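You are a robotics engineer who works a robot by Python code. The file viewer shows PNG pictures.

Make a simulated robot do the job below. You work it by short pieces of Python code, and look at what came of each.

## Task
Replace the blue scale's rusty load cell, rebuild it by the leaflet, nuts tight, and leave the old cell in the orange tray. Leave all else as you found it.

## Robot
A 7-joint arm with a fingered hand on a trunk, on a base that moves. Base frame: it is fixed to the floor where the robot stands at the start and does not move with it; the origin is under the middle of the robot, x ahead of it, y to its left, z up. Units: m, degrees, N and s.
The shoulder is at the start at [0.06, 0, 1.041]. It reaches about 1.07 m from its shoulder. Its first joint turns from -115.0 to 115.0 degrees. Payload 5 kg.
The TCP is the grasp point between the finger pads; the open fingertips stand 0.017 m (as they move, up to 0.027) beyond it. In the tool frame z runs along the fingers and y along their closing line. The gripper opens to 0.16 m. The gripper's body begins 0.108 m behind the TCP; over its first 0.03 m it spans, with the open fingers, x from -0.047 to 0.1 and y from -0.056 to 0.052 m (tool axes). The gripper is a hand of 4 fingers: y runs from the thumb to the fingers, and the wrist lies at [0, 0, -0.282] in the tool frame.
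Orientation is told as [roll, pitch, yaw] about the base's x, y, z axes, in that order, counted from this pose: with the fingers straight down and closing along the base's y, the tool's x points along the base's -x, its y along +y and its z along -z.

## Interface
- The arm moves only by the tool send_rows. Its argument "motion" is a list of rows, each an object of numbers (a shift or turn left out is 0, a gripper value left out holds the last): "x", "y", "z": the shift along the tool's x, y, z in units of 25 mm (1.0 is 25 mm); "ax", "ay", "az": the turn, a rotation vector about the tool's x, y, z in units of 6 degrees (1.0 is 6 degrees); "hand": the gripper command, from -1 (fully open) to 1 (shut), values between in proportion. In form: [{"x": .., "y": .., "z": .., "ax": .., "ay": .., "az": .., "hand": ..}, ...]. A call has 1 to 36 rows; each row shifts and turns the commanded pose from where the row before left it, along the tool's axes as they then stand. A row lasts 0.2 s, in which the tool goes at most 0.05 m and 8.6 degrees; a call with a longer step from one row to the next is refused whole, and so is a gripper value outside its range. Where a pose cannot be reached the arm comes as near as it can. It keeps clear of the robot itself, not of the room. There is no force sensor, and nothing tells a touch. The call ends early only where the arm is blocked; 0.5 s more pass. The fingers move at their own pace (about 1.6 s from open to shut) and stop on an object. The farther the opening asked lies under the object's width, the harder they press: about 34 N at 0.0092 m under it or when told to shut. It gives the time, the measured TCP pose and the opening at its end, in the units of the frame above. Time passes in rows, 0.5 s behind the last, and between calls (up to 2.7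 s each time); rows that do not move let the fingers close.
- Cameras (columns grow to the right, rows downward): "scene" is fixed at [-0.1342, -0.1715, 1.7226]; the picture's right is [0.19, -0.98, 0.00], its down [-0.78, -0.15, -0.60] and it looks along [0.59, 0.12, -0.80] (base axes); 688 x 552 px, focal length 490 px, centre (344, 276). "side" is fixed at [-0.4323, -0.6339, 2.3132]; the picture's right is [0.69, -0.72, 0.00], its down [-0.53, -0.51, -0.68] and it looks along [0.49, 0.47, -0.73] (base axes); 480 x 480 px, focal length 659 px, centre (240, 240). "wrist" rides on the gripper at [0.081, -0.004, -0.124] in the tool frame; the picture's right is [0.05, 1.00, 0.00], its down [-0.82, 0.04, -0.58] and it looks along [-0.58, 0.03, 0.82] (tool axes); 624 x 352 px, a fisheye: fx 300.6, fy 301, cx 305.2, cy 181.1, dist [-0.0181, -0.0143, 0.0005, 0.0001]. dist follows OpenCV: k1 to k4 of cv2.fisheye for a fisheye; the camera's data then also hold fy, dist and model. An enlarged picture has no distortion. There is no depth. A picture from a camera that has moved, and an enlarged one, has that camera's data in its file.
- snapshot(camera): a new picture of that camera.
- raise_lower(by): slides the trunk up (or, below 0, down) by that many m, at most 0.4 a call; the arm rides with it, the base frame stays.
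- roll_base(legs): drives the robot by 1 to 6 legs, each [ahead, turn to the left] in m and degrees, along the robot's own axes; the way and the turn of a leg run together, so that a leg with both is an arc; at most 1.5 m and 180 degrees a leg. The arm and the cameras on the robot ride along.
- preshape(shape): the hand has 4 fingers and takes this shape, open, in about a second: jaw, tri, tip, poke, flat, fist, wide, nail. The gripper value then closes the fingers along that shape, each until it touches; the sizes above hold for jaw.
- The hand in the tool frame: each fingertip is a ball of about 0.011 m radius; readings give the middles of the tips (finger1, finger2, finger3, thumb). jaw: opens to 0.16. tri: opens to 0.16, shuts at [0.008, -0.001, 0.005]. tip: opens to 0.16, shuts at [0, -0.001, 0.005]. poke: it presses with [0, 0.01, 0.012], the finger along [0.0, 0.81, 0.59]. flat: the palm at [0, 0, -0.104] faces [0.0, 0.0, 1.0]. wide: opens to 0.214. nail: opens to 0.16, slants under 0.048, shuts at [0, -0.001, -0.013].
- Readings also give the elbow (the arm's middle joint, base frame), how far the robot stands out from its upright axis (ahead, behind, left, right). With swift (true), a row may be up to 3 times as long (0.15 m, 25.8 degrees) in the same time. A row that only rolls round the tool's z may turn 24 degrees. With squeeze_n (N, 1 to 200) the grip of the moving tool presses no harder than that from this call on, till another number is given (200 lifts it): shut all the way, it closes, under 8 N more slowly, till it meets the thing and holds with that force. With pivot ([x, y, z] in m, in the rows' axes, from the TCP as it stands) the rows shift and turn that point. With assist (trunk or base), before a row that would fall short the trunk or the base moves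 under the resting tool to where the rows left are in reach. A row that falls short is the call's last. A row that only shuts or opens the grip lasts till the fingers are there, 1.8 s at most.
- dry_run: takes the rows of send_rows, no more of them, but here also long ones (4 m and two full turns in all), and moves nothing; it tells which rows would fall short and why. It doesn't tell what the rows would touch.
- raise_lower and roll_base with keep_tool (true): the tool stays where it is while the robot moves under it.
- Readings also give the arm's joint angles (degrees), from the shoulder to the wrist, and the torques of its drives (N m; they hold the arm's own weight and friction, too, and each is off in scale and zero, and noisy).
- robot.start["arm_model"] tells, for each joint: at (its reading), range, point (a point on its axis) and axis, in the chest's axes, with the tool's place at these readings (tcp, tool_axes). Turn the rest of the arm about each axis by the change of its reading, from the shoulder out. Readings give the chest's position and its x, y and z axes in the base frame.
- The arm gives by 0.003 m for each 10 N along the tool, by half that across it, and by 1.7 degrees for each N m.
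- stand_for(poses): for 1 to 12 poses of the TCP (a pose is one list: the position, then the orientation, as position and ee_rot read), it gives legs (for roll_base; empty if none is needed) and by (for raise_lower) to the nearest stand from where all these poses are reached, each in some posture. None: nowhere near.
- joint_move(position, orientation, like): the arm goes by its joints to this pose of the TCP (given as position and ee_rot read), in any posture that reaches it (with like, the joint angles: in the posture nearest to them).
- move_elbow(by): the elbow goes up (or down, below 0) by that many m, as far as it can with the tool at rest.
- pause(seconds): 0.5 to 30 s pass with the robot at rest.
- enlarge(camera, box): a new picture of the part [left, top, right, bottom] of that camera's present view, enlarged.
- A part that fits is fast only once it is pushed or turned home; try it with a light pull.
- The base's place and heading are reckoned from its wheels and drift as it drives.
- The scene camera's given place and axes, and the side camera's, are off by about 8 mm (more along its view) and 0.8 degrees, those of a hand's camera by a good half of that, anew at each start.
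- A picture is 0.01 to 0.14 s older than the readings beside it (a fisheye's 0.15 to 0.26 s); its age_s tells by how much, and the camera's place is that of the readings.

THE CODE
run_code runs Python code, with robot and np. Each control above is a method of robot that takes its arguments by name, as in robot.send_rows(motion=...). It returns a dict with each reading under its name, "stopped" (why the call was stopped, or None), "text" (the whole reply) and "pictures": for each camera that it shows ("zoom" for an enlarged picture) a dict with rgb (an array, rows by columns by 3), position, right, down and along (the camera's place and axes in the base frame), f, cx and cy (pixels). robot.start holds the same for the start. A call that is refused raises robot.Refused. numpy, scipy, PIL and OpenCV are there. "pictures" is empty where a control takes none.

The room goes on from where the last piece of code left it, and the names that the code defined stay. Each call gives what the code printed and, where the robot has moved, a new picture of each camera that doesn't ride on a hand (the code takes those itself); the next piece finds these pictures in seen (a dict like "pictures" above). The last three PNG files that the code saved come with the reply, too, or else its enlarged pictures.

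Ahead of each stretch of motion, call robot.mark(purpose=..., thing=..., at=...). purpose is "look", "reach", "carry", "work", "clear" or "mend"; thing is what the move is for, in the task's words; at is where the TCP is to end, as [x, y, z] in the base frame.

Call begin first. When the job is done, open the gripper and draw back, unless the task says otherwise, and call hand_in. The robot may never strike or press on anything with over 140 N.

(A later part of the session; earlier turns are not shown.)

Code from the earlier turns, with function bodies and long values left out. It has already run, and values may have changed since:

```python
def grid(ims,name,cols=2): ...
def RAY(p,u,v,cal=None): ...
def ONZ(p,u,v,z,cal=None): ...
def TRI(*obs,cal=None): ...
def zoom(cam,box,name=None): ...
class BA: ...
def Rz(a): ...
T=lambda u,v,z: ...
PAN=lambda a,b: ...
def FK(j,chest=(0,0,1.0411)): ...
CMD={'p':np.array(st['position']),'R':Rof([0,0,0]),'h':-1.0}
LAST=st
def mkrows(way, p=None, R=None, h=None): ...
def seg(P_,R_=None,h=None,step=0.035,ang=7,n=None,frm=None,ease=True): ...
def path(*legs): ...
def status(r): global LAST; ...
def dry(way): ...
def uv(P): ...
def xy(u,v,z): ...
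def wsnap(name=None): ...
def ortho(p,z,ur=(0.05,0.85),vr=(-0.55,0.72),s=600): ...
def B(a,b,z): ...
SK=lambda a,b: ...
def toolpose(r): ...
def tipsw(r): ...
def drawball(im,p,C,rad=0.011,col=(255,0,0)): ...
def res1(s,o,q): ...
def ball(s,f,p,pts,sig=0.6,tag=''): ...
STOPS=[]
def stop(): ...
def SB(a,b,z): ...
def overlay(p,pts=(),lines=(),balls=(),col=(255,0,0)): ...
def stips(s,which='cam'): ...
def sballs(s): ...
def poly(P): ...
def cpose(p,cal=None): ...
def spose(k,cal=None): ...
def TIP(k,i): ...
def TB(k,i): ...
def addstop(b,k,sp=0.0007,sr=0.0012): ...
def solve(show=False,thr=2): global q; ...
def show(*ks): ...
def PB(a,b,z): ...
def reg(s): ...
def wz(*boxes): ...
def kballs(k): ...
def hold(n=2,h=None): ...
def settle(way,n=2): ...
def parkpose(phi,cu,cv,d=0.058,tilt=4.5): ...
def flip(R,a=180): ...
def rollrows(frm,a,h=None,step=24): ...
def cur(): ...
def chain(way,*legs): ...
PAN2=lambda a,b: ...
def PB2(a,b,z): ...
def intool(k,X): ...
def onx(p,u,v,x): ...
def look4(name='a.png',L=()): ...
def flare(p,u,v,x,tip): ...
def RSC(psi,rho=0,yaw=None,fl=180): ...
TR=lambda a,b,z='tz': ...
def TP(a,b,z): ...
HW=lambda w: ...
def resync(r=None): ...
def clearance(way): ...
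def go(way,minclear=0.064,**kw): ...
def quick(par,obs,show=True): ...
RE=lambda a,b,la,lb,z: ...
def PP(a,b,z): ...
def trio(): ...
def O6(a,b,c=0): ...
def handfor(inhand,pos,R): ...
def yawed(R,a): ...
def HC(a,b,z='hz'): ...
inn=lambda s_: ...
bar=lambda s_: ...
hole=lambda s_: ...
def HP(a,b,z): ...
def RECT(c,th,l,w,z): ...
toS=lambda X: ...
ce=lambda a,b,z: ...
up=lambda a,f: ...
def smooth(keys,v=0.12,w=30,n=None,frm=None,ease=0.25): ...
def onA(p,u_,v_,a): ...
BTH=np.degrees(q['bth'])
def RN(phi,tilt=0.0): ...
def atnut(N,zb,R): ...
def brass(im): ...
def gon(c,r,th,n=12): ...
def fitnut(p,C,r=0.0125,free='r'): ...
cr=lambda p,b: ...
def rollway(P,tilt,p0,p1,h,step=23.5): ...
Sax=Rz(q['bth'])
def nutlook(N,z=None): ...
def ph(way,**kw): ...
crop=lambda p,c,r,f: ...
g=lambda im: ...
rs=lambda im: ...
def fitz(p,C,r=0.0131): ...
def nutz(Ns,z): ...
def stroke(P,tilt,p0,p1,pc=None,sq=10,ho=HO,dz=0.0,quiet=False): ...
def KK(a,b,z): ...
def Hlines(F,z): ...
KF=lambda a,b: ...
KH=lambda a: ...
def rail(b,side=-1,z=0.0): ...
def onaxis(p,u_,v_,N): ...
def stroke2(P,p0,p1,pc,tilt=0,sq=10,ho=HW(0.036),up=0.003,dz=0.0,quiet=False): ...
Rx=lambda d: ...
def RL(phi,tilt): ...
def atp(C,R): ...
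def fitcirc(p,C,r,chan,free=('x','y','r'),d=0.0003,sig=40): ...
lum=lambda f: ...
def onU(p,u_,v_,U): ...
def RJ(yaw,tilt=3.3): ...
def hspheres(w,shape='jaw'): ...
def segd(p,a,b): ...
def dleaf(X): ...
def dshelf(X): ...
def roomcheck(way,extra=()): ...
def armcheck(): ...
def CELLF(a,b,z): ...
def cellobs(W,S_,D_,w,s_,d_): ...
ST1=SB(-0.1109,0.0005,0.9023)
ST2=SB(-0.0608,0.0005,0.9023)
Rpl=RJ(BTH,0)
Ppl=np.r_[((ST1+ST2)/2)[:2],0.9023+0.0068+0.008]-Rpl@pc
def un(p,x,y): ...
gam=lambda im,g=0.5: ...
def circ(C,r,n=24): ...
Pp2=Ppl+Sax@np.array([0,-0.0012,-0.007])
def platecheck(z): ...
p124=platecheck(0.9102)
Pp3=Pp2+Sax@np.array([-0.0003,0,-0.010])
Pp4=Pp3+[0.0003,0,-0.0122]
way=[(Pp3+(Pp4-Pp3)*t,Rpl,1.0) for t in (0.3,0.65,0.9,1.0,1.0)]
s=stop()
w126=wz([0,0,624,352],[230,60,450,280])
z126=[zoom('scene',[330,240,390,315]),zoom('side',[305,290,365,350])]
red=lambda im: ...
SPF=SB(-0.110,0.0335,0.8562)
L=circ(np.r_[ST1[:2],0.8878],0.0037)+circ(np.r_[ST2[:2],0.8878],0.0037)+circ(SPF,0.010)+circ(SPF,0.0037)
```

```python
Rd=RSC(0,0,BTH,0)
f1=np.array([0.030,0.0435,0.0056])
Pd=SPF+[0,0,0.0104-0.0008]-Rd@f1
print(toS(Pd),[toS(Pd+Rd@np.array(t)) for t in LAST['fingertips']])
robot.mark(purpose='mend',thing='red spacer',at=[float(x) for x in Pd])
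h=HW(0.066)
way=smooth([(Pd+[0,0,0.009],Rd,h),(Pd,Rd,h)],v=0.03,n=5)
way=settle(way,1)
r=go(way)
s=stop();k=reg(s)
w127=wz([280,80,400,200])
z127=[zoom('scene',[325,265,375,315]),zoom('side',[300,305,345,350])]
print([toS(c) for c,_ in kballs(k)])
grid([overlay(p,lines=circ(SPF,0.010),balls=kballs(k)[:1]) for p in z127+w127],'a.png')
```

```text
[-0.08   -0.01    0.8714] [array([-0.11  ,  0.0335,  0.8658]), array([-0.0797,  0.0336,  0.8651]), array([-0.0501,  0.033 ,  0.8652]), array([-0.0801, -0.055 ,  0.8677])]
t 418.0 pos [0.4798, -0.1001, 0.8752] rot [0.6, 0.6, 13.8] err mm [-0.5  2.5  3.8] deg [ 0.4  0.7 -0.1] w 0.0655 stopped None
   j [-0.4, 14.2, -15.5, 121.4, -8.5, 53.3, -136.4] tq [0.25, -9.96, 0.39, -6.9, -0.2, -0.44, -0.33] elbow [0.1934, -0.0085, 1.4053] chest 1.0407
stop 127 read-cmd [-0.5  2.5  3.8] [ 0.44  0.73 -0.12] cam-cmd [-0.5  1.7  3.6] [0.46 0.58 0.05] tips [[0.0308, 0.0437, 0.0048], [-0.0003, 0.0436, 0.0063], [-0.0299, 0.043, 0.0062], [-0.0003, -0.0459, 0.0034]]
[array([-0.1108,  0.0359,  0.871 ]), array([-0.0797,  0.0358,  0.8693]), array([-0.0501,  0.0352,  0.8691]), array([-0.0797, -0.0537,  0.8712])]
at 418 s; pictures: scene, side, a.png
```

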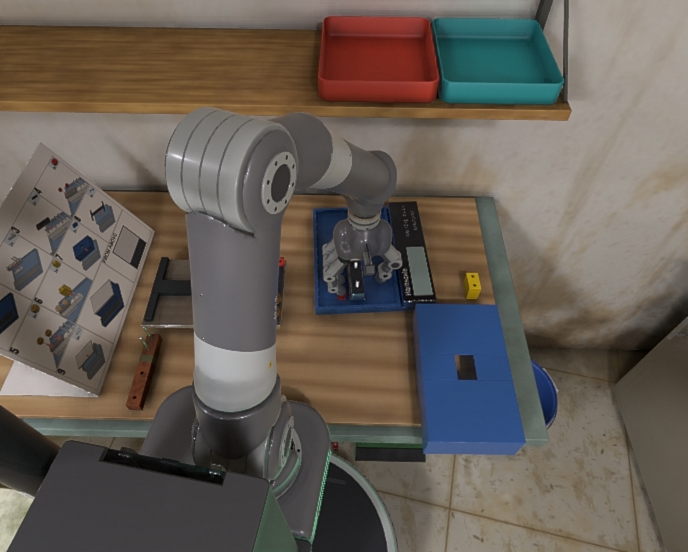

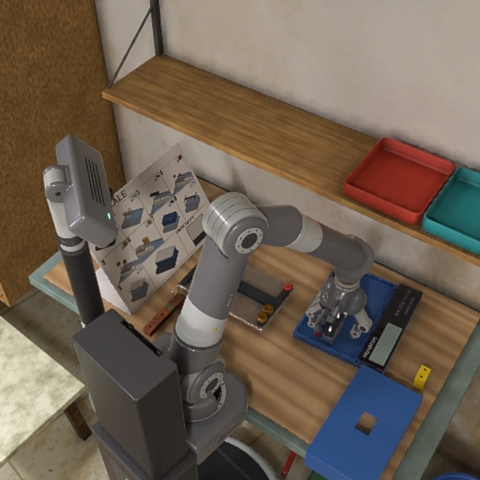

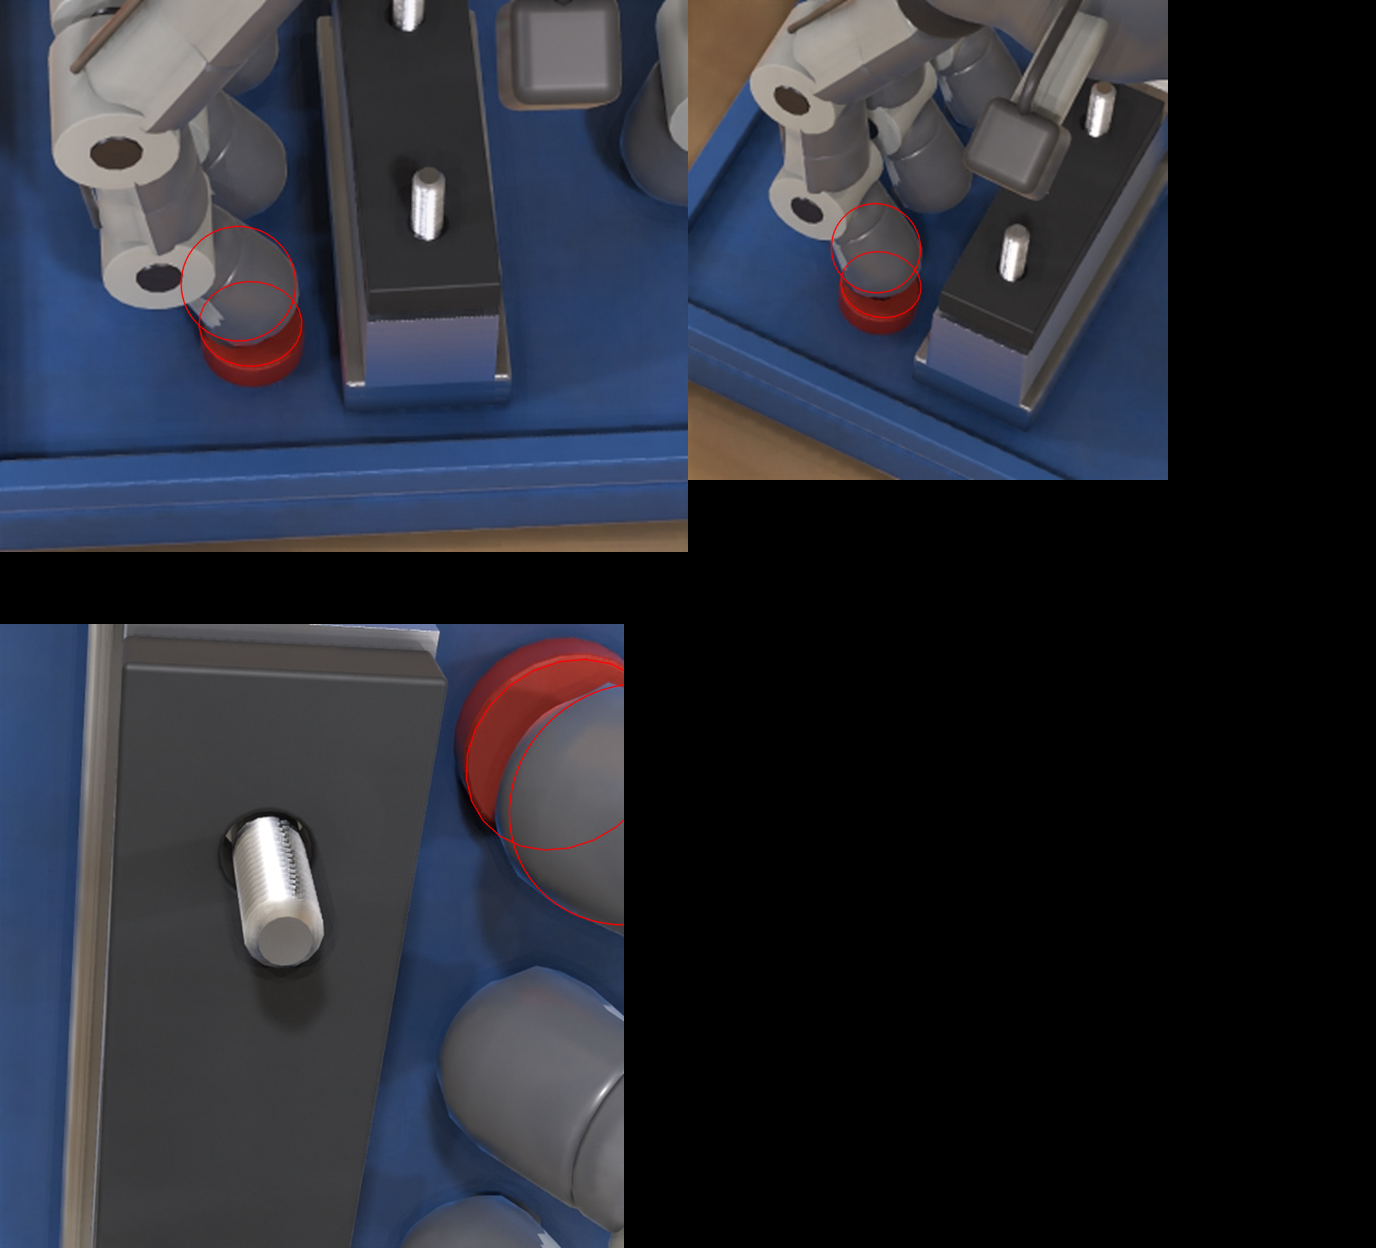

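```python
Pd1=Pd+[0,0,0.002]
Pd2=Pd1+Sax@np.array([0.032,0.0125,0])
robot.mark(purpose='mend',thing='red spacer',at=[float(x) for x in Pd2])
way=[(Pd1,Rd,h)]+smooth([(Pd2,Rd,h)],n=6,frm=(Pd1,Rd,h))
way=settle(way,1)
r=go(way)
s=stop();k=reg(s)
w128=wz([280,80,440,240])
z128=[zoom('scene',[315,255,375,315]),zoom('side',[295,295,350,350])]
print([toS(c) for c,_ in kballs(k)])
grid([overlay(p,lines=circ(SPF+Sax@np.array([0.032,0.0125,0]),0.010),balls=kballs(k)[:1]) for p in z128+w128],'a.png')
```

```text
t 419.9 pos [0.5071, -0.0821, 0.8764] rot [0.5, 0.5, 13.9] err mm [-1.2  0.6  3. ] deg [ 0.4  0.6 -0. ] w 0.0656 stopped None
   j [-2.0, 16.9, -14.1, 117.3, -8.8, 55.0, -134.1] tq [-0.96, -12.36, 0.26, -7.61, 0.03, -0.23, -0.27] elbow [0.2083, -0.0059, 1.4012] chest 1.0406
stop 128 read-cmd [-1.2  0.6  3. ] [ 0.37  0.61 -0.02] cam-cmd [-1.9  0.1  2. ] [0.26 0.67 0.2 ] tips [[0.0296, 0.044, 0.0052], [-0.0003, 0.0436, 0.0063], [-0.0299, 0.043, 0.0062], [-0.0003, -0.0459, 0.0034]]
[array([-0.0791,  0.0472,  0.8713]), array([-0.0493,  0.0469,  0.8699]), array([-0.0197,  0.0464,  0.8698]), array([-0.0491, -0.0426,  0.8721])]
at 420 s; pictures: scene, side, a.png
```

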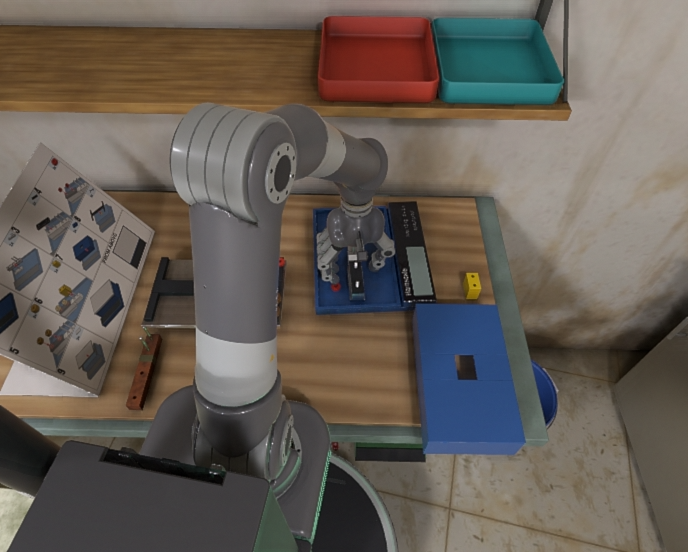

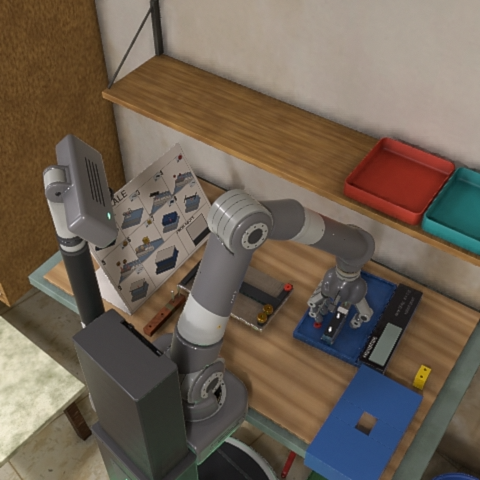

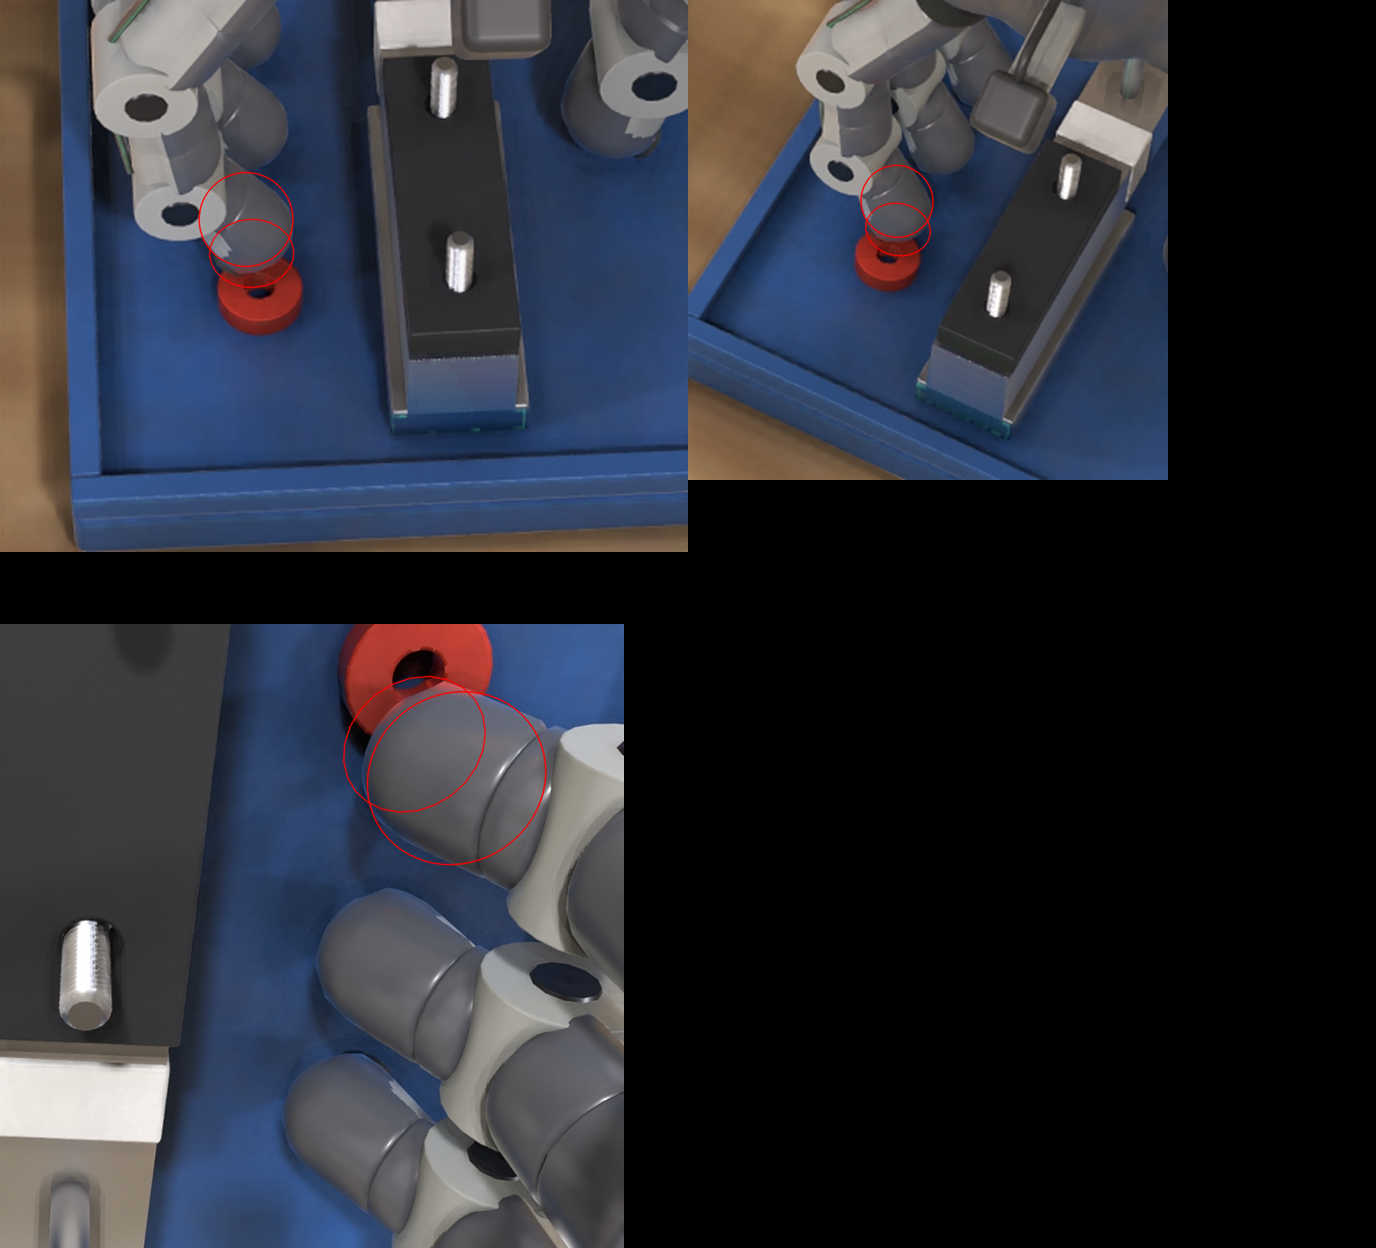

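```python
X,e=TRI((z128[0],260,289),(z128[1],887-688,255),(w128[0],418,670-624)); print(toS(X),e)
SPF2=np.r_[X[:2],0.8562]
Rn=RN(-180,0)
Pa=np.r_[SPF2[:2],0.925]
P0=CMD['p'].copy()
keys=[(P0+[0,0,0.014],Rd,h),(P0+Sax@np.array([-0.018,0.004,0.050]),RN(-262,0),h),(np.r_[(P0[:2]*0.3+Pa[:2]*0.7),0.932],RN(-225,0),h),(Pa,Rn,h)]
way=smooth(keys,v=0.09,w=38)
print(len(way),clearance(way))
for P_,R_,_ in way: print(toS(P_),[toS(P_+R_@np.array(t)) for t in np.array(LAST['fingertips'])[[0,3]]])
dry(way)
```

```text
[-0.0885  0.0444  0.8561] [array([0.5, 0.3]), array([0.7, 0.8]), array([3. , 1.7])]
19 0.059083722645442385
[-0.048   0.0025  0.8753] [array([-0.0776,  0.0465,  0.8701]), array([-0.0477, -0.0434,  0.8719])]
[-0.048   0.0025  0.8809] [array([-0.0776,  0.0465,  0.8757]), array([-0.0477, -0.0434,  0.8775])]
[-0.0482  0.0025  0.8899] [array([-0.0782,  0.0463,  0.8847]), array([-0.0475, -0.0434,  0.8865])]
[-0.0529  0.0036  0.9041] [array([-0.0848,  0.0459,  0.8989]), array([-0.0501, -0.0423,  0.9007])]
[-0.0625  0.0057  0.9196] [array([-0.0967,  0.0462,  0.9144]), array([-0.0572, -0.0399,  0.9162])]
[-0.0681  0.0076  0.9251] [array([-0.1061,  0.0446,  0.9199]), array([-0.0585, -0.0373,  0.9217])]
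[-0.071   0.0119  0.9278] [array([-0.1134,  0.0438,  0.9226]), array([-0.0557, -0.0313,  0.9244])]
[-0.0728  0.0181  0.9298] [array([-0.1189,  0.0443,  0.9246]), array([-0.052 , -0.0229,  0.9264])]
[-0.074   0.0246  0.9312] [array([-0.1231,  0.0446,  0.926 ]), array([-0.0482, -0.0134,  0.9278])]
[-0.0754  0.03    0.9319] [array([-0.1267,  0.0436,  0.9267]), array([-0.0449, -0.0043,  0.9285])]
[-0.0774  0.0333  0.932 ] [array([-0.13  ,  0.0402,  0.9268]), array([-0.0428,  0.0031,  0.9286])]
[-0.0795  0.0361  0.9317] [array([-0.1325,  0.0362,  0.9265]), array([-0.0413,  0.0106,  0.9283])]
[-0.0815  0.0387  0.9311] [array([-0.1341,  0.032 ,  0.9259]), array([-0.0404,  0.0183,  0.9277])]
[-0.0835  0.0409  0.9301] [array([-0.1348,  0.0275,  0.9249]), array([-0.0401,  0.026 ,  0.9267])]
[-0.0853  0.0427  0.9287] [array([-0.1346,  0.0232,  0.9235]), array([-0.0404,  0.0331,  0.9253])]
[-0.0867  0.0437  0.9273] [array([-0.134 ,  0.0196,  0.9221]), array([-0.0411,  0.0384,  0.9239])]
[-0.0877  0.0442  0.9261] [array([-0.1333,  0.017 ,  0.9209]), array([-0.0419,  0.042 ,  0.9227])]
[-0.0883  0.0444  0.9253] [array([-0.1327,  0.0154,  0.9201]), array([-0.0424,  0.0441,  0.9219])]
[-0.0885  0.0444  0.925 ] [array([-0.1325,  0.0148,  0.9198]), array([-0.0426,  0.0447,  0.9216])]
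would fall short: row 18 (row 18: joint 7 at its end (1 is at the shoulder); short by 0.002 m and 4.0 degrees; another posture of the arm reaches the last pose; with assist the robot looks for a place from which the rows are in reach)
fingertips at the last pose, as now bent (base frame): [[0.423, -0.091, 0.919], [0.416, -0.061, 0.919], [0.409, -0.032, 0.919], [0.503, -0.04, 0.921]]
at 420 s; pictures: scene, side
```

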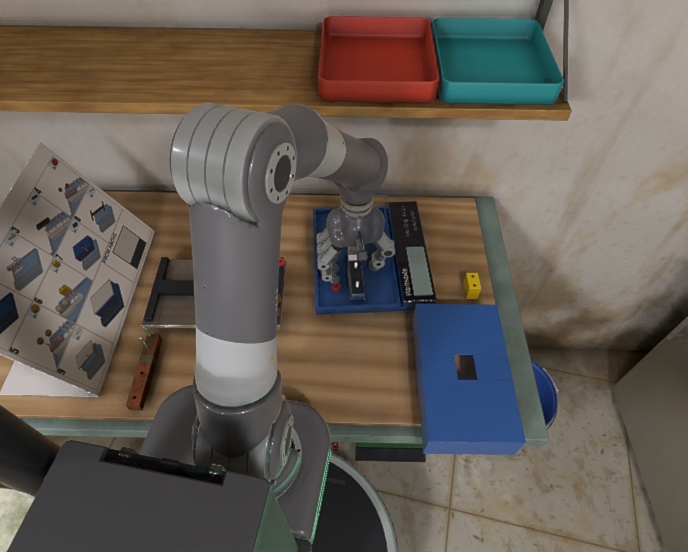

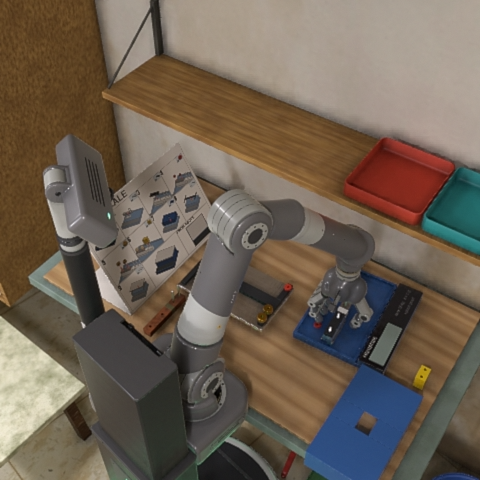

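```python
for i,s_ in enumerate(STOPS):
    t=s_['tips']
    if t[0][1]>0.09 and i%4==0: print(i,s_['r']['gripper_width'],t.tolist(),s_['r']['joint angles'])
```

```text
0 0.2138 [[0.0302, 0.1173, -0.0114], [0.0001, 0.1177, -0.0103], [-0.0296, 0.1173, -0.0108], [0.0003, -0.1185, -0.0159]] [70.1, -1.1, 33.4, 109.2, -24.2, 85.2, -160.3]
12 0.1643 [[0.0297, 0.0919, 0.0045], [0.0001, 0.0927, 0.0044], [-0.0299, 0.0931, 0.005], [-0.0003, -0.0951, 0.003]] [42.7, 8.3, 31.9, 119.7, -9.8, 48.5, 50.1]
16 0.1923 [[0.0302, 0.1068, -0.0038], [0.0006, 0.1071, -0.0027], [-0.0301, 0.107, -0.0042], [0.0003, -0.1081, -0.006]] [41.8, 9.6, 32.2, 120.7, -6.6, 40.3, 52.1]
20 0.194 [[0.0295, 0.1058, -0.0041], [-0.0001, 0.1075, -0.0044], [-0.0297, 0.1076, -0.004], [0.0001, -0.1101, -0.0066]] [39.8, 8.6, 30.8, 120.8, -10.0, 40.4, 55.4]
28 0.1649 [[0.0299, 0.093, 0.0047], [0.0007, 0.0948, 0.0044], [-0.0304, 0.0962, 0.0018], [-0.0009, -0.0971, -0.0002]] [41.1, 9.0, 31.5, 119.6, -9.2, 42.3, 53.7]
32 0.0282 [[0.0305, 0.1251, -0.015], [-0.0001, 0.0265, 0.0073], [-0.0302, 0.1251, -0.0151], [-0.0006, -0.0278, 0.0037]] [45.9, 9.6, 35.8, 119.8, -8.4, 43.4, 51.6]
36 0.0416 [[0.0297, 0.1191, -0.0104], [-0.0001, 0.0168, 0.0001], [-0.03, 0.1195, -0.0107], [0.0, -0.0308, 0.001]] [29.0, 8.2, 48.3, 131.8, 4.0, 48.0, -15.8]
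44 0.16 [[0.0302, 0.1216, -0.0128], [0.0001, 0.0907, 0.0064], [-0.0296, 0.1235, -0.0117], [0.0002, -0.093, 0.0047]] [46.3, 4.6, 33.9, 120.3, -5.0, 47.5, 46.0]
48 0.0404 [[0.0307, 0.1246, -0.0154], [-0.0005, 0.0315, 0.0061], [-0.0297, 0.1246, -0.0146], [-0.0006, -0.0324, 0.004]] [34.2, 5.4, 22.7, 119.5, -18.1, 61.8, 103.4]
52 0.0386 [[0.0301, 0.1235, -0.015], [-0.0006, 0.0304, 0.0059], [-0.0299, 0.1234, -0.0127], [-0.0004, -0.0322, 0.0044]] [49.2, 13.1, 41.3, 119.9, -26.1, 56.8, 6.6]
56 0.022 [[0.0301, 0.0948, 0.0042], [0.0008, 0.0197, 0.0053], [-0.0298, 0.0971, 0.0042], [-0.0002, -0.023, 0.0038]] [49.6, 13.7, 41.9, 119.5, -26.1, 57.2, 6.1]
60 0.0245 [[0.0293, 0.0954, 0.0049], [0.0005, 0.0217, 0.0042], [-0.0292, 0.0942, 0.004], [0.0005, -0.0211, 0.004]] [40.3, 11.9, 31.1, 119.5, -22.0, 56.7, 56.2]
64 0.0216 [[0.0299, 0.0983, 0.0034], [0.0004, 0.0195, 0.0057], [-0.03, 0.0988, 0.0037], [0.0006, -0.0218, 0.0039]] [47.0, 12.5, 38.4, 119.6, -24.4, 57.2, 12.4]
68 0.0195 [[0.0298, 0.0984, 0.0044], [0.0004, 0.0207, 0.0061], [-0.0305, 0.0949, 0.0036], [-0.0005, -0.0216, 0.0034]] [46.0, 12.4, 37.5, 119.4, -24.4, 57.4, 11.8]
72 0.0198 [[0.0298, 0.1064, -0.0005], [0.0002, 0.0201, 0.0065], [-0.0301, 0.1014, 0.0029], [0.0005, -0.0231, 0.004]] [45.1, 11.9, 36.3, 119.5, -23.5, 57.2, 11.5]
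76 0.0212 [[0.0299, 0.1084, -0.0038], [0.0003, 0.0188, 0.0058], [-0.0296, 0.1099, -0.0027], [-0.0007, -0.0219, 0.0032]] [50.6, 7.3, 38.3, 125.6, -21.5, 57.2, 117.4]
80 0.0208 [[0.0302, 0.0954, 0.0047], [-0.0004, 0.0182, 0.006], [-0.0301, 0.0941, 0.0037], [-0.0003, -0.0216, 0.0032]] [66.0, 9.5, 54.8, 125.5, -25.5, 57.7, 7.7]
84 0.0216 [[0.0304, 0.0938, 0.005], [-0.0002, 0.0189, 0.0066], [-0.0298, 0.0952, 0.0043], [-0.0002, -0.0225, 0.004]] [45.0, -12.0, 51.7, 142.4, -0.6, 53.1, 62.3]
88 0.017 [[0.0298, 0.1058, -0.0005], [-0.0005, 0.0175, 0.0065], [-0.0307, 0.1064, -0.0009], [-0.0002, -0.0197, 0.0039]] [42.1, 9.0, 33.7, 122.1, -23.2, 52.8, 59.8]
92 0.0216 [[0.0297, 0.1014, 0.0023], [-0.0008, 0.0198, 0.0059], [-0.0302, 0.1002, 0.0019], [-0.0001, -0.0231, 0.0037]] [42.6, 6.0, 31.1, 128.3, -21.2, 51.3, 56.4]
96 0.0168 [[0.0296, 0.1062, -0.0003], [0.0005, 0.0179, 0.006], [-0.0298, 0.102, 0.0014], [-0.0004, -0.0206, 0.0047]] [42.4, 3.7, 30.6, 127.4, -20.2, 54.7, 53.6]
100 0.0207 [[0.0305, 0.1048, 0.0008], [0.0008, 0.021, 0.0062], [-0.0297, 0.102, 0.0009], [0.0005, -0.0215, 0.0043]] [41.8, 10.3, 33.0, 125.0, -25.2, 51.7, 61.6]
104 0.0392 [[0.0301, 0.1182, -0.009], [0.0004, 0.0305, 0.0063], [-0.0299, 0.1234, -0.014], [0.0001, -0.0326, 0.0035]] [2.7, 17.1, 59.8, 124.2, -39.3, 59.4, 135.3]
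at 420 s; pictures: none, as the robot has not moved
```

```python
P0=CMD['p'].copy()
Pa=np.r_[SPF2[:2],0.930]
S_=lambda a,b,z:SB(a,b,z)
s0=toS(P0)
way=[(P0+[0,0,0.004],Rd,h),(P0+[0,0,0.012],Rd,h),(S_(-0.056,0.003,0.898),Rd,h),(S_(-0.070,0.004,0.916),Rd,h),(S_(-0.081,0.016,0.934),RN(-276,0),h),(S_(-0.087,0.034,0.942),RN(-283,0),h),(S_(-0.0885,0.0444,0.942),RN(-290,0),h)]
Ph=way[-1][0]
way+=rollway(Ph,0,-290,-540,h,23.5)
print(len(way),clearance(way))
dry(way)
```

```text
18 0.06612966828899393
every row is in reach
fingertips at the last pose, as now bent (base frame): [[0.423, -0.091, 0.936], [0.417, -0.061, 0.936], [0.41, -0.032, 0.936], [0.503, -0.04, 0.938]]
at 420 s; pictures: scene, side
```

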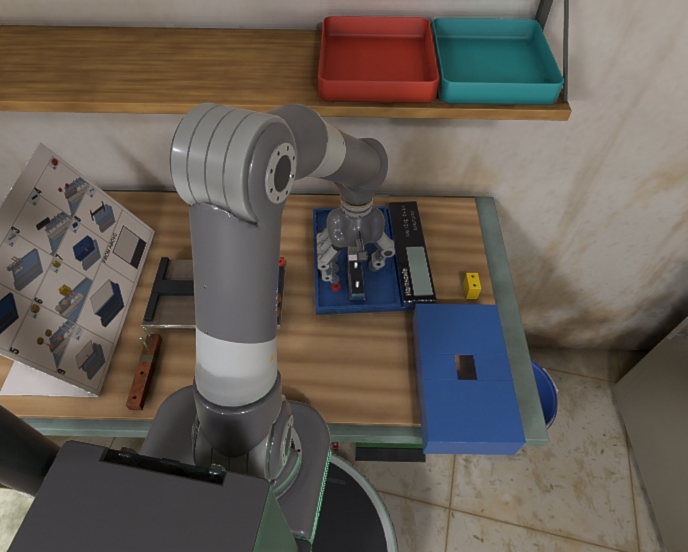

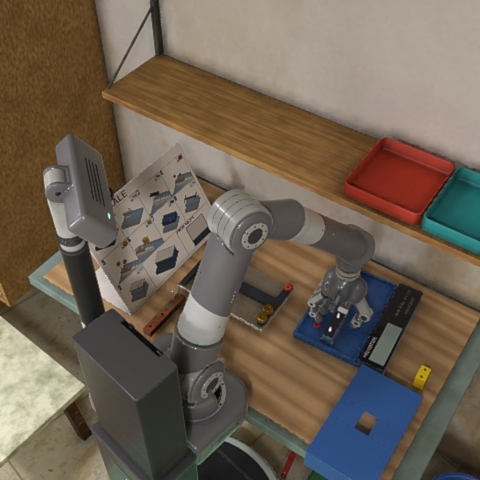

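```python
robot.mark(purpose='mend',thing='red spacer',at=[float(x) for x in Ph])
r=go(way)
r=robot.preshape(shape='nail'); CMD['h']=-1; status(r); print(r['fingertips'])
s=stop();k=reg(s)
w129=wz([0,0,624,352],[230,60,390,220])
grid([overlay(p,lines=circ(SPF2,0.010)) for p in w129],'a.png')
```

```text
t 424.3 pos [0.4576, -0.0492, 0.9427] rot [0.1, -0.1, 103.6] err mm [-1.3  2.6  0.7] deg [ 0.1  0.1 -0.3] w 0.0656 stopped None
   j [-13.7, 3.7, -21.6, 122.8, -15.4, 63.2, 140.5] tq [-0.12, -10.89, 0.63, -10.22, -0.2, 0.08, -0.34] elbow [0.1226, 0.0022, 1.425] chest 1.0406
t 425.2 pos [0.4575, -0.0492, 0.9427] rot [0.2, 0.0, 104.0] err mm [-1.4  2.6  0.7] deg [-0.   0.2  0.1] w 0.1591 stopped None
   j [-13.7, 3.7, -21.6, 122.8, -15.5, 63.3, 140.1] tq [-0.49, -9.87, 0.47, -10.64, -0.19, 0.1, -0.33] elbow [0.1226, 0.0022, 1.425] chest 1.0406
[[0.0295, 0.1161, -0.0081], [0.0001, 0.0888, 0.007], [-0.0299, 0.117, -0.0092], [0.0004, -0.0886, 0.0063]]
stop 129 read-cmd [-1.4  2.6  0.7] [-0.05  0.19  0.08] cam-cmd [-0.1  1.1  0.6] [-0.05  0.25  0.15] tips [[0.0295, 0.1161, -0.0081], [0.0001, 0.0888, 0.007], [-0.0299, 0.117, -0.0092], [0.0004, -0.0886, 0.0063]]
at 425 s; pictures: scene, side, a.png
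```

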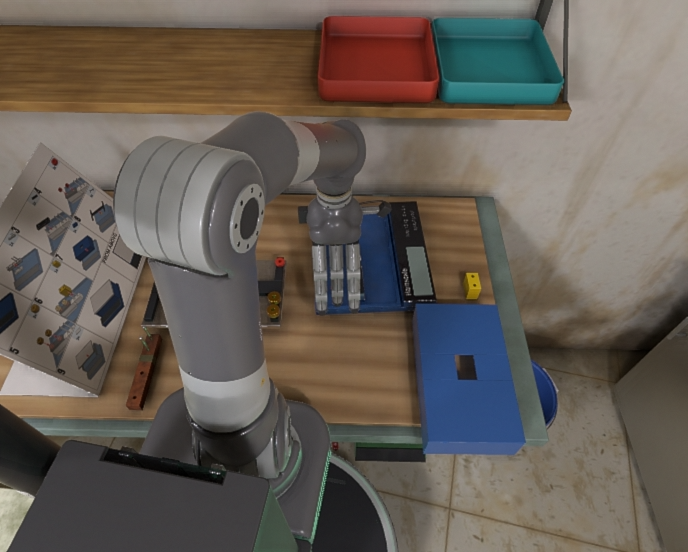

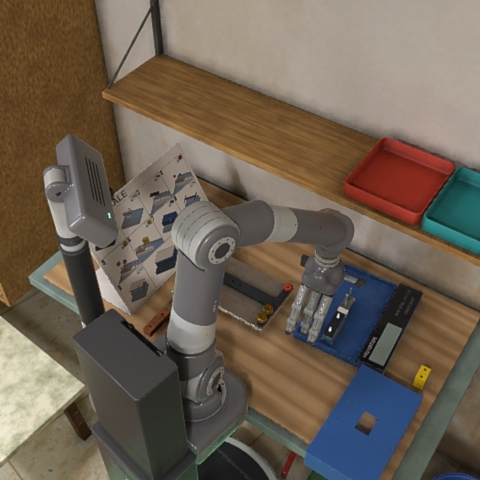

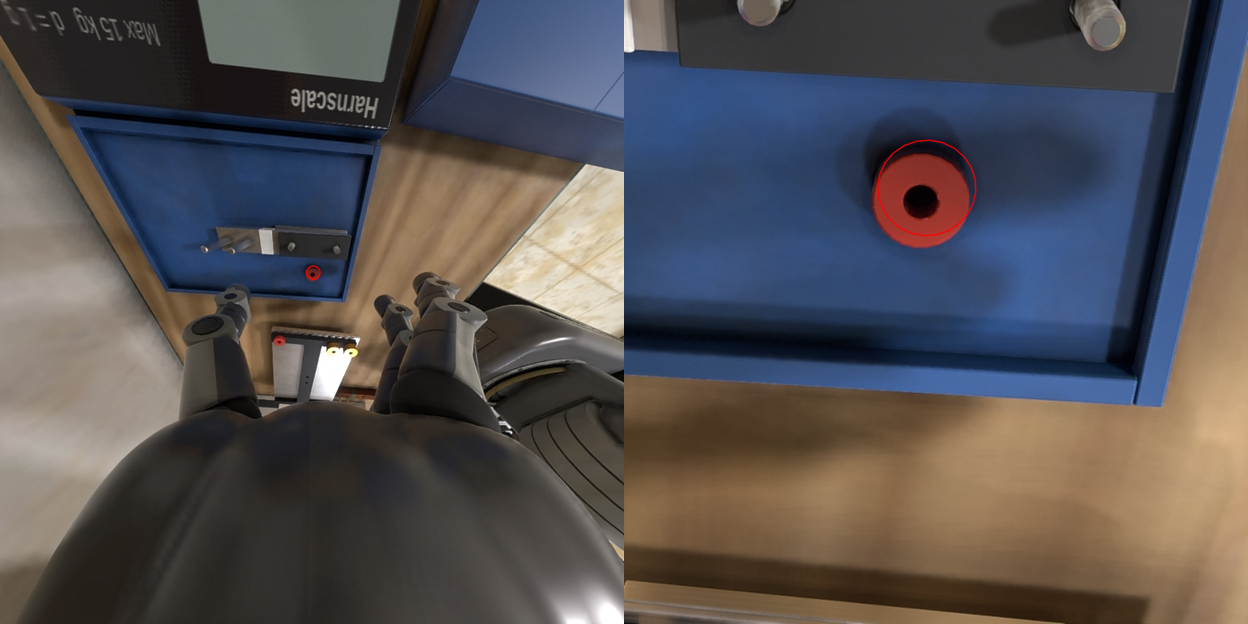

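```python
f=fitcirc(w129[1],ONZ(w129[1],921-624,201,0.8562),0.010,red); print(toS(f['c']),f['r'],f['score'])
SPF3=f['c'].copy()
Rn=RN(-180,0)
Pn0=np.r_[SPF3[:2],0.872]-Rn@np.array([0,-0.001,0])-[0,0.001,0]
robot.mark(purpose='mend',thing='red spacer',at=[float(Pn0[0]),float(Pn0[1]),0.854])
hn=HW(0.031)
way=smooth([(Pn0,Rn,hn)],n=7)
way=[(p_,R_,max(-1,min(hn,-1+(hn+1)*(i+1)/4))) for i,(p_,R_,_) in enumerate(way)]
way=settle(way,1)
r=go(way,squeeze_n=5)
s=stop();k=reg(s)
w130=wz([0,0,624,352],[230,80,390,240])
print([toS(c) for c,_ in kballs(k)])
grid([overlay(p,lines=circ(SPF3,0.010),balls=[kballs(k)[1],kballs(k)[3]]) for p in w130],'a.png')
```

```text
[-0.0875  0.0472  0.8562] 0.010013157150417628 0.9625693828133196
t 427.3 pos [0.4576, -0.0504, 0.8735] rot [0.2, 0.0, 104.0] err mm [-0.7 -0.3  1.5] deg [-0.   0.2  0.1] w 0.047 stopped None
   j [-15.8, 10.7, -24.6, 127.4, -6.8, 50.4, 139.6] tq [0.38, -11.44, -0.3, -8.97, -0.3, 0.21, -0.29] elbow [0.1669, 0.01, 1.4154] chest 1.0407
stop 130 read-cmd [-0.7 -0.3  1.5] [-0.05  0.19  0.08] cam-cmd [-2.3  0.3 -0.6] [0.06 0.24 0.13] tips [[0.0307, 0.1231, -0.0149], [-0.0004, 0.0285, -0.0111], [-0.0296, 0.1233, -0.013], [-0.0005, -0.0397, -0.006]]
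[array([-0.2132,  0.0156,  0.8878]), array([-0.1186,  0.0469,  0.8836]), array([-0.2135,  0.076 ,  0.8859]), array([-0.0505,  0.0472,  0.8783])]
at 428 s; pictures: scene, side, a.png
```

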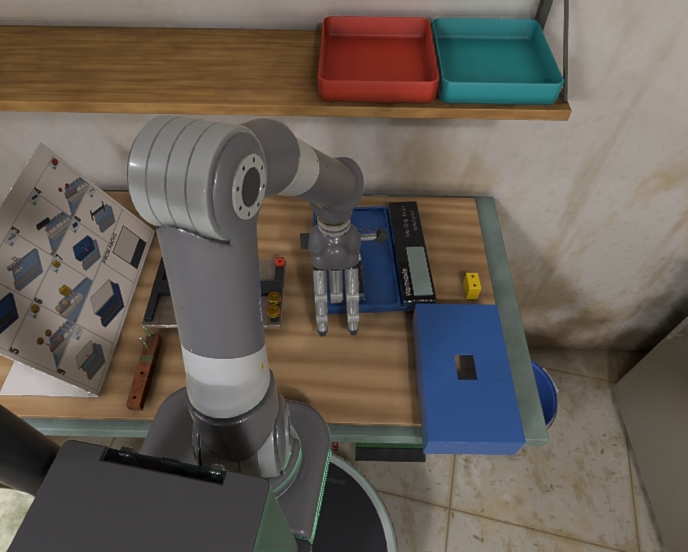

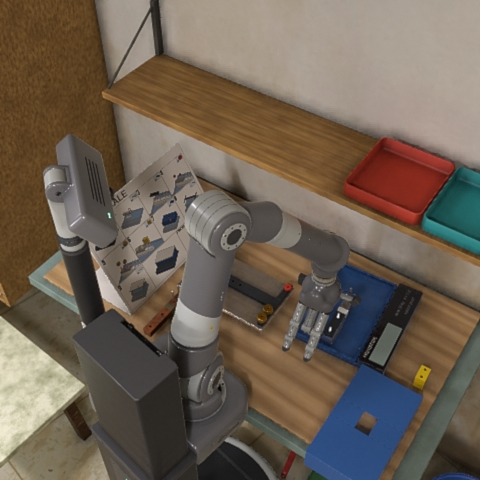

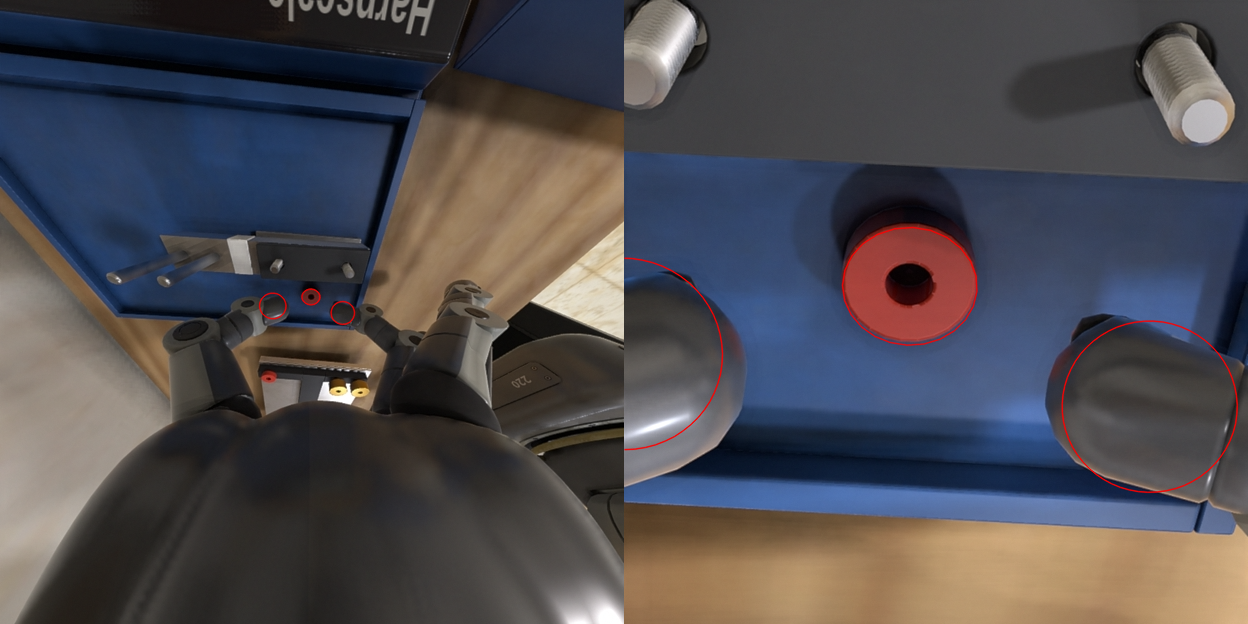

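```python
r=robot.pause(seconds=0.5); status(r)
s=stop();k=reg(s)
w131=wz([0,0,624,352],[230,100,390,260])
print([toS(c) for c,_ in kballs(k)])
grid([overlay(p,lines=circ(SPF3,0.010),balls=[kballs(k)[1],kballs(k)[3]]) for p in w131],'a.png')
```

```text
t 428.1 pos [0.4576, -0.0502, 0.8734] rot [0.2, 0.0, 104.0] err mm [-0.7 -0.1  1.4] deg [-0.   0.2  0.1] w 0.0318 stopped None
   j [-15.8, 10.7, -24.6, 127.4, -6.8, 50.4, 139.7] tq [-0.07, -11.7, -0.32, -9.14, -0.23, 0.19, -0.31] elbow [0.1677, 0.0162, 1.4148] chest 1.0407
stop 131 read-cmd [-0.7 -0.1  1.4] [-0.05  0.19  0.08] cam-cmd [-2.2  0.3 -0.6] [0.06 0.24 0.14] tips [[0.0302, 0.1237, -0.0136], [0.0002, 0.026, -0.0116], [-0.0296, 0.1233, -0.013], [0.0004, -0.0294, -0.0125]]
[array([-0.2137,  0.0162,  0.8864]), array([-0.1161,  0.0464,  0.8841]), array([-0.2134,  0.076 ,  0.8859]), array([-0.0607,  0.0463,  0.8848])]
at 428 s; pictures: scene, side, a.png
```

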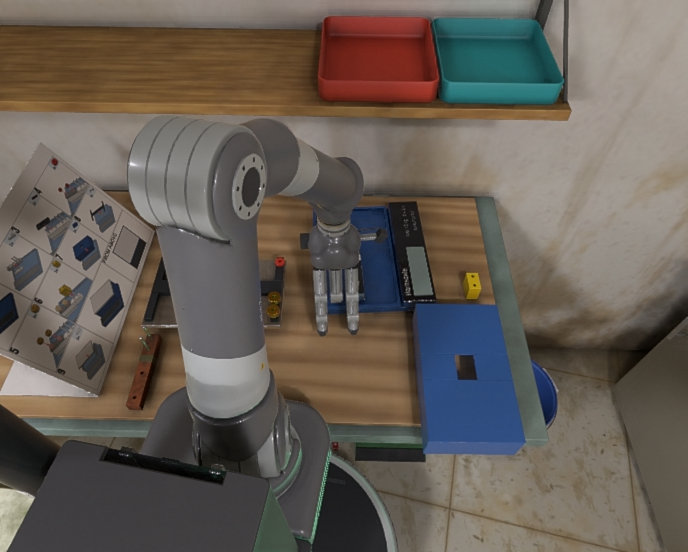

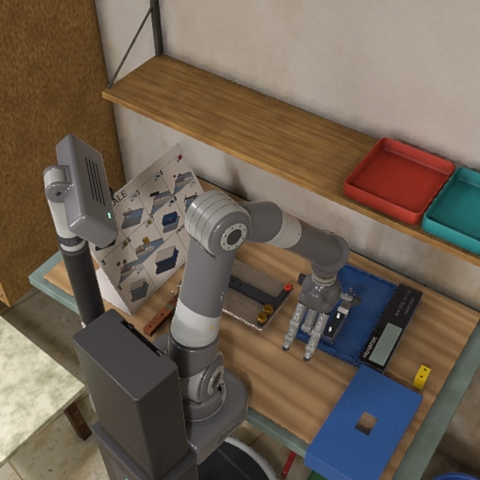

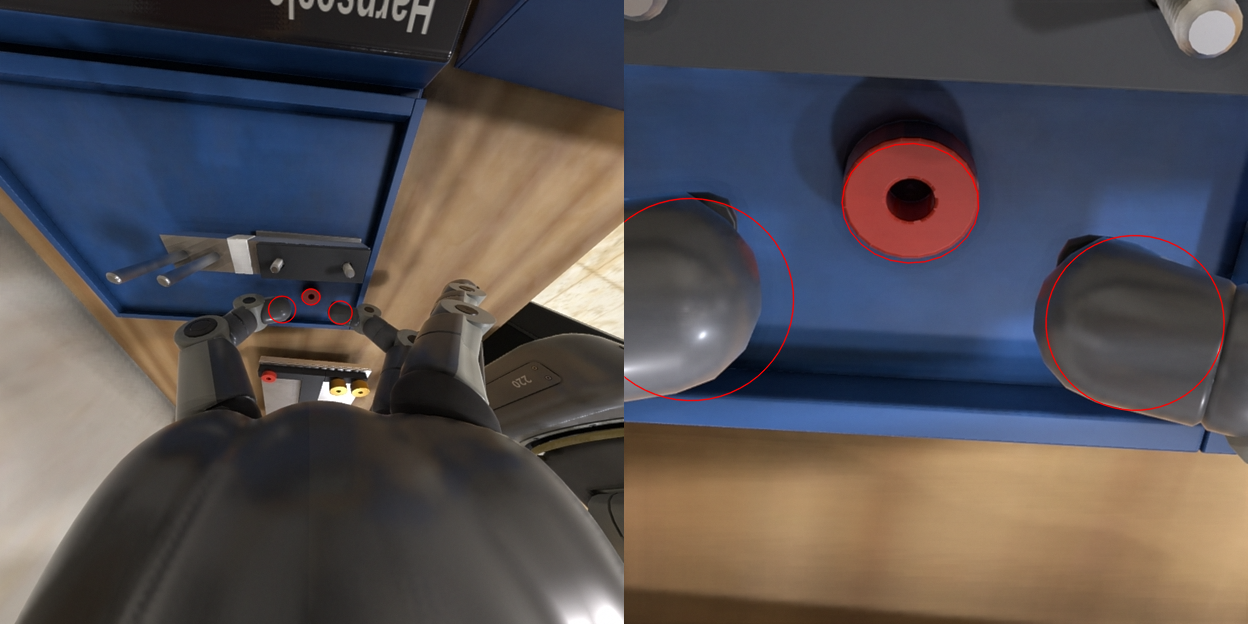

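```python
Pn1=Pn0+Sax@np.array([0.0006,0.0003,0]); Pn1[2]=0.8528
way=[(Pn0+(Pn1-Pn0)*t,Rn,hn) for t in (0.3,0.65,0.88,1.0,1.0)]
r=go(way)
s=stop();k=reg(s)
w132=wz([0,0,624,352],[250,120,370,240])
print([toS(c) for c,_ in kballs(k)])
grid([overlay(p,lines=circ(SPF3,0.010)) for p in w132],'a.png')
```

```text
t 429.5 pos [0.4573, -0.0486, 0.8531] rot [0.2, 0.0, 104.0] err mm [-1.5  1.   0.3] deg [-0.   0.2  0.1] w 0.0306 stopped None
   j [-15.3, 13.0, -24.1, 128.0, -4.2, 47.2, 139.3] tq [-0.6, -12.55, -0.54, -8.16, -0.27, 0.06, -0.25] elbow [0.1789, 0.0165, 1.4109] chest 1.0407
stop 132 read-cmd [-1.5  1.   0.3] [-0.05  0.19  0.08] cam-cmd [-0.8  1.   1.2] [0.04 0.16 0.25] tips [[0.0302, 0.1237, -0.0136], [0.0002, 0.026, -0.0116], [-0.0303, 0.1251, -0.0145], [-0.0003, -0.0277, -0.0131]]
[array([-0.2126,  0.0172,  0.8675]), array([-0.115 ,  0.0475,  0.8652]), array([-0.2142,  0.0777,  0.8685]), array([-0.0613,  0.0482,  0.8666])]
at 429 s; pictures: scene, side, a.png
```

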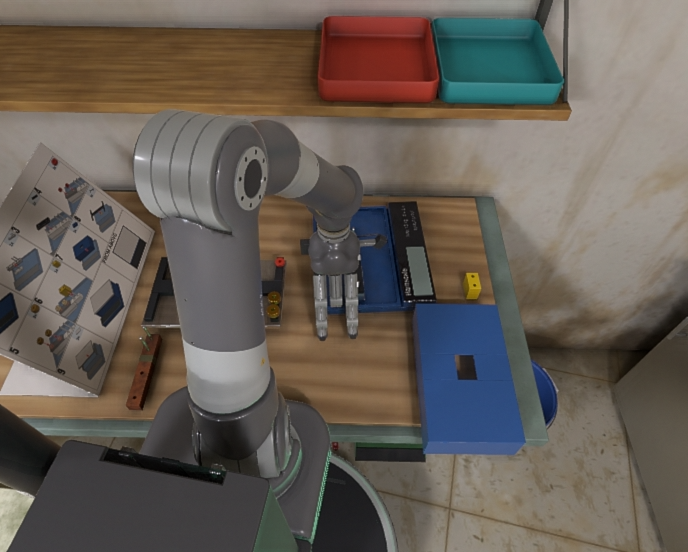

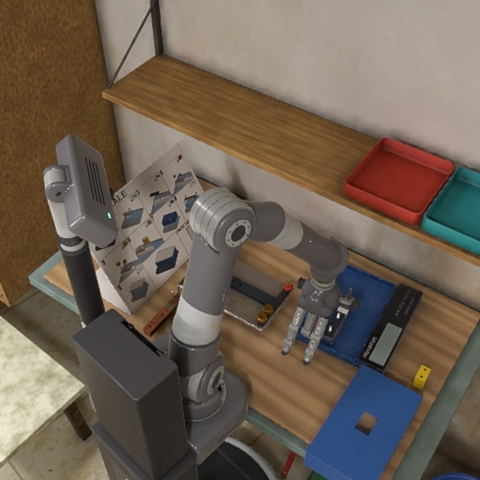

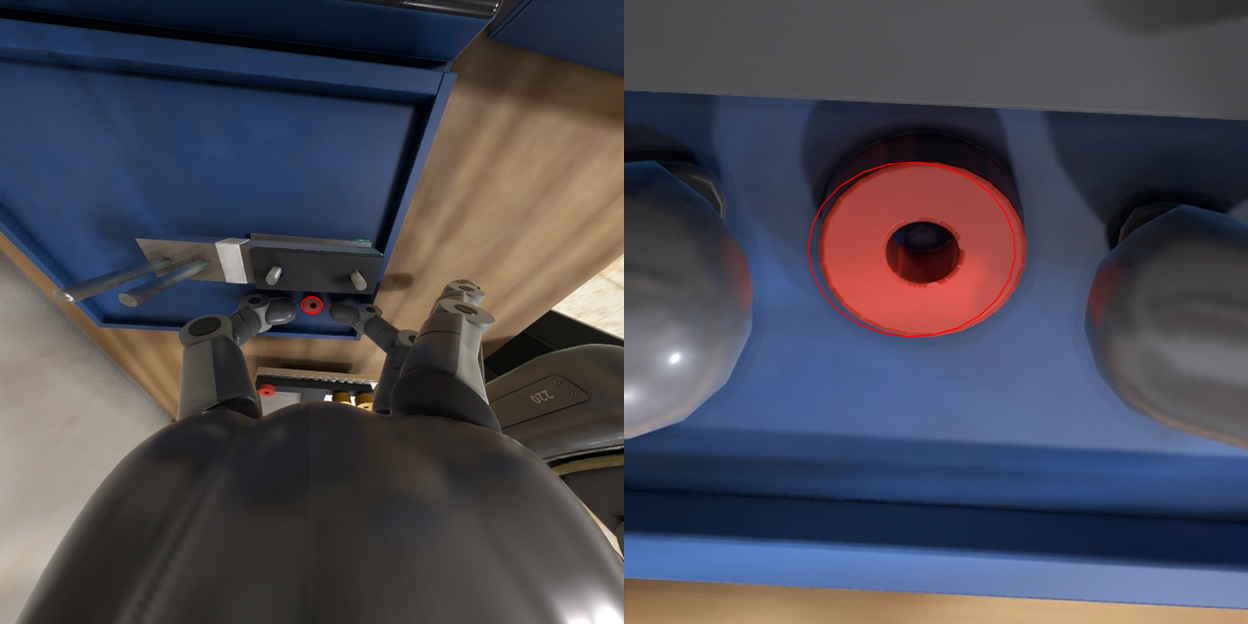

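```python
Pn2=Pn1+[0,0,-0.001]
r=go([(Pn2,Rn,hn),(Pn2,Rn,1.0),(Pn2,Rn,1.0),(Pn2,Rn,1.0),(Pn2,Rn,1.0)],squeeze_n=5)
s=stop();k=reg(s)
w133=wz([0,0,624,352],[250,120,370,240])
print([toS(c) for c,_ in kballs(k)])
grid([overlay(p,lines=circ(SPF3,0.010)) for p in w133],'a.png')
```

```text
t 431.9 pos [0.4586, -0.0492, 0.8533] rot [0.2, 0.1, 104.0] err mm [-0.2  0.4  1.5] deg [-0.1  0.2  0.1] w 0.0116 stopped None
   j [-15.3, 13.1, -24.1, 128.0, -4.1, 47.1, 139.3] tq [-0.26, -11.48, -0.41, -8.1, -0.2, 0.2, -0.3] elbow [0.1814, 0.0167, 1.4101] chest 1.0407
stop 133 read-cmd [-0.2  0.4  1.5] [-0.15  0.17  0.08] cam-cmd [-0.7  1.1  1.7] [0.03 0.15 0.25] tips [[0.03, 0.1069, -0.0008], [-0.0004, 0.0139, -0.0117], [-0.0301, 0.1027, 0.0008], [-0.0004, -0.021, -0.014]]
[array([-0.1952,  0.0171,  0.8545]), array([-0.1023,  0.0477,  0.8651]), array([-0.1912,  0.0772,  0.8529]), array([-0.0673,  0.0478,  0.8673])]
at 432 s; pictures: scene, side, a.png
```

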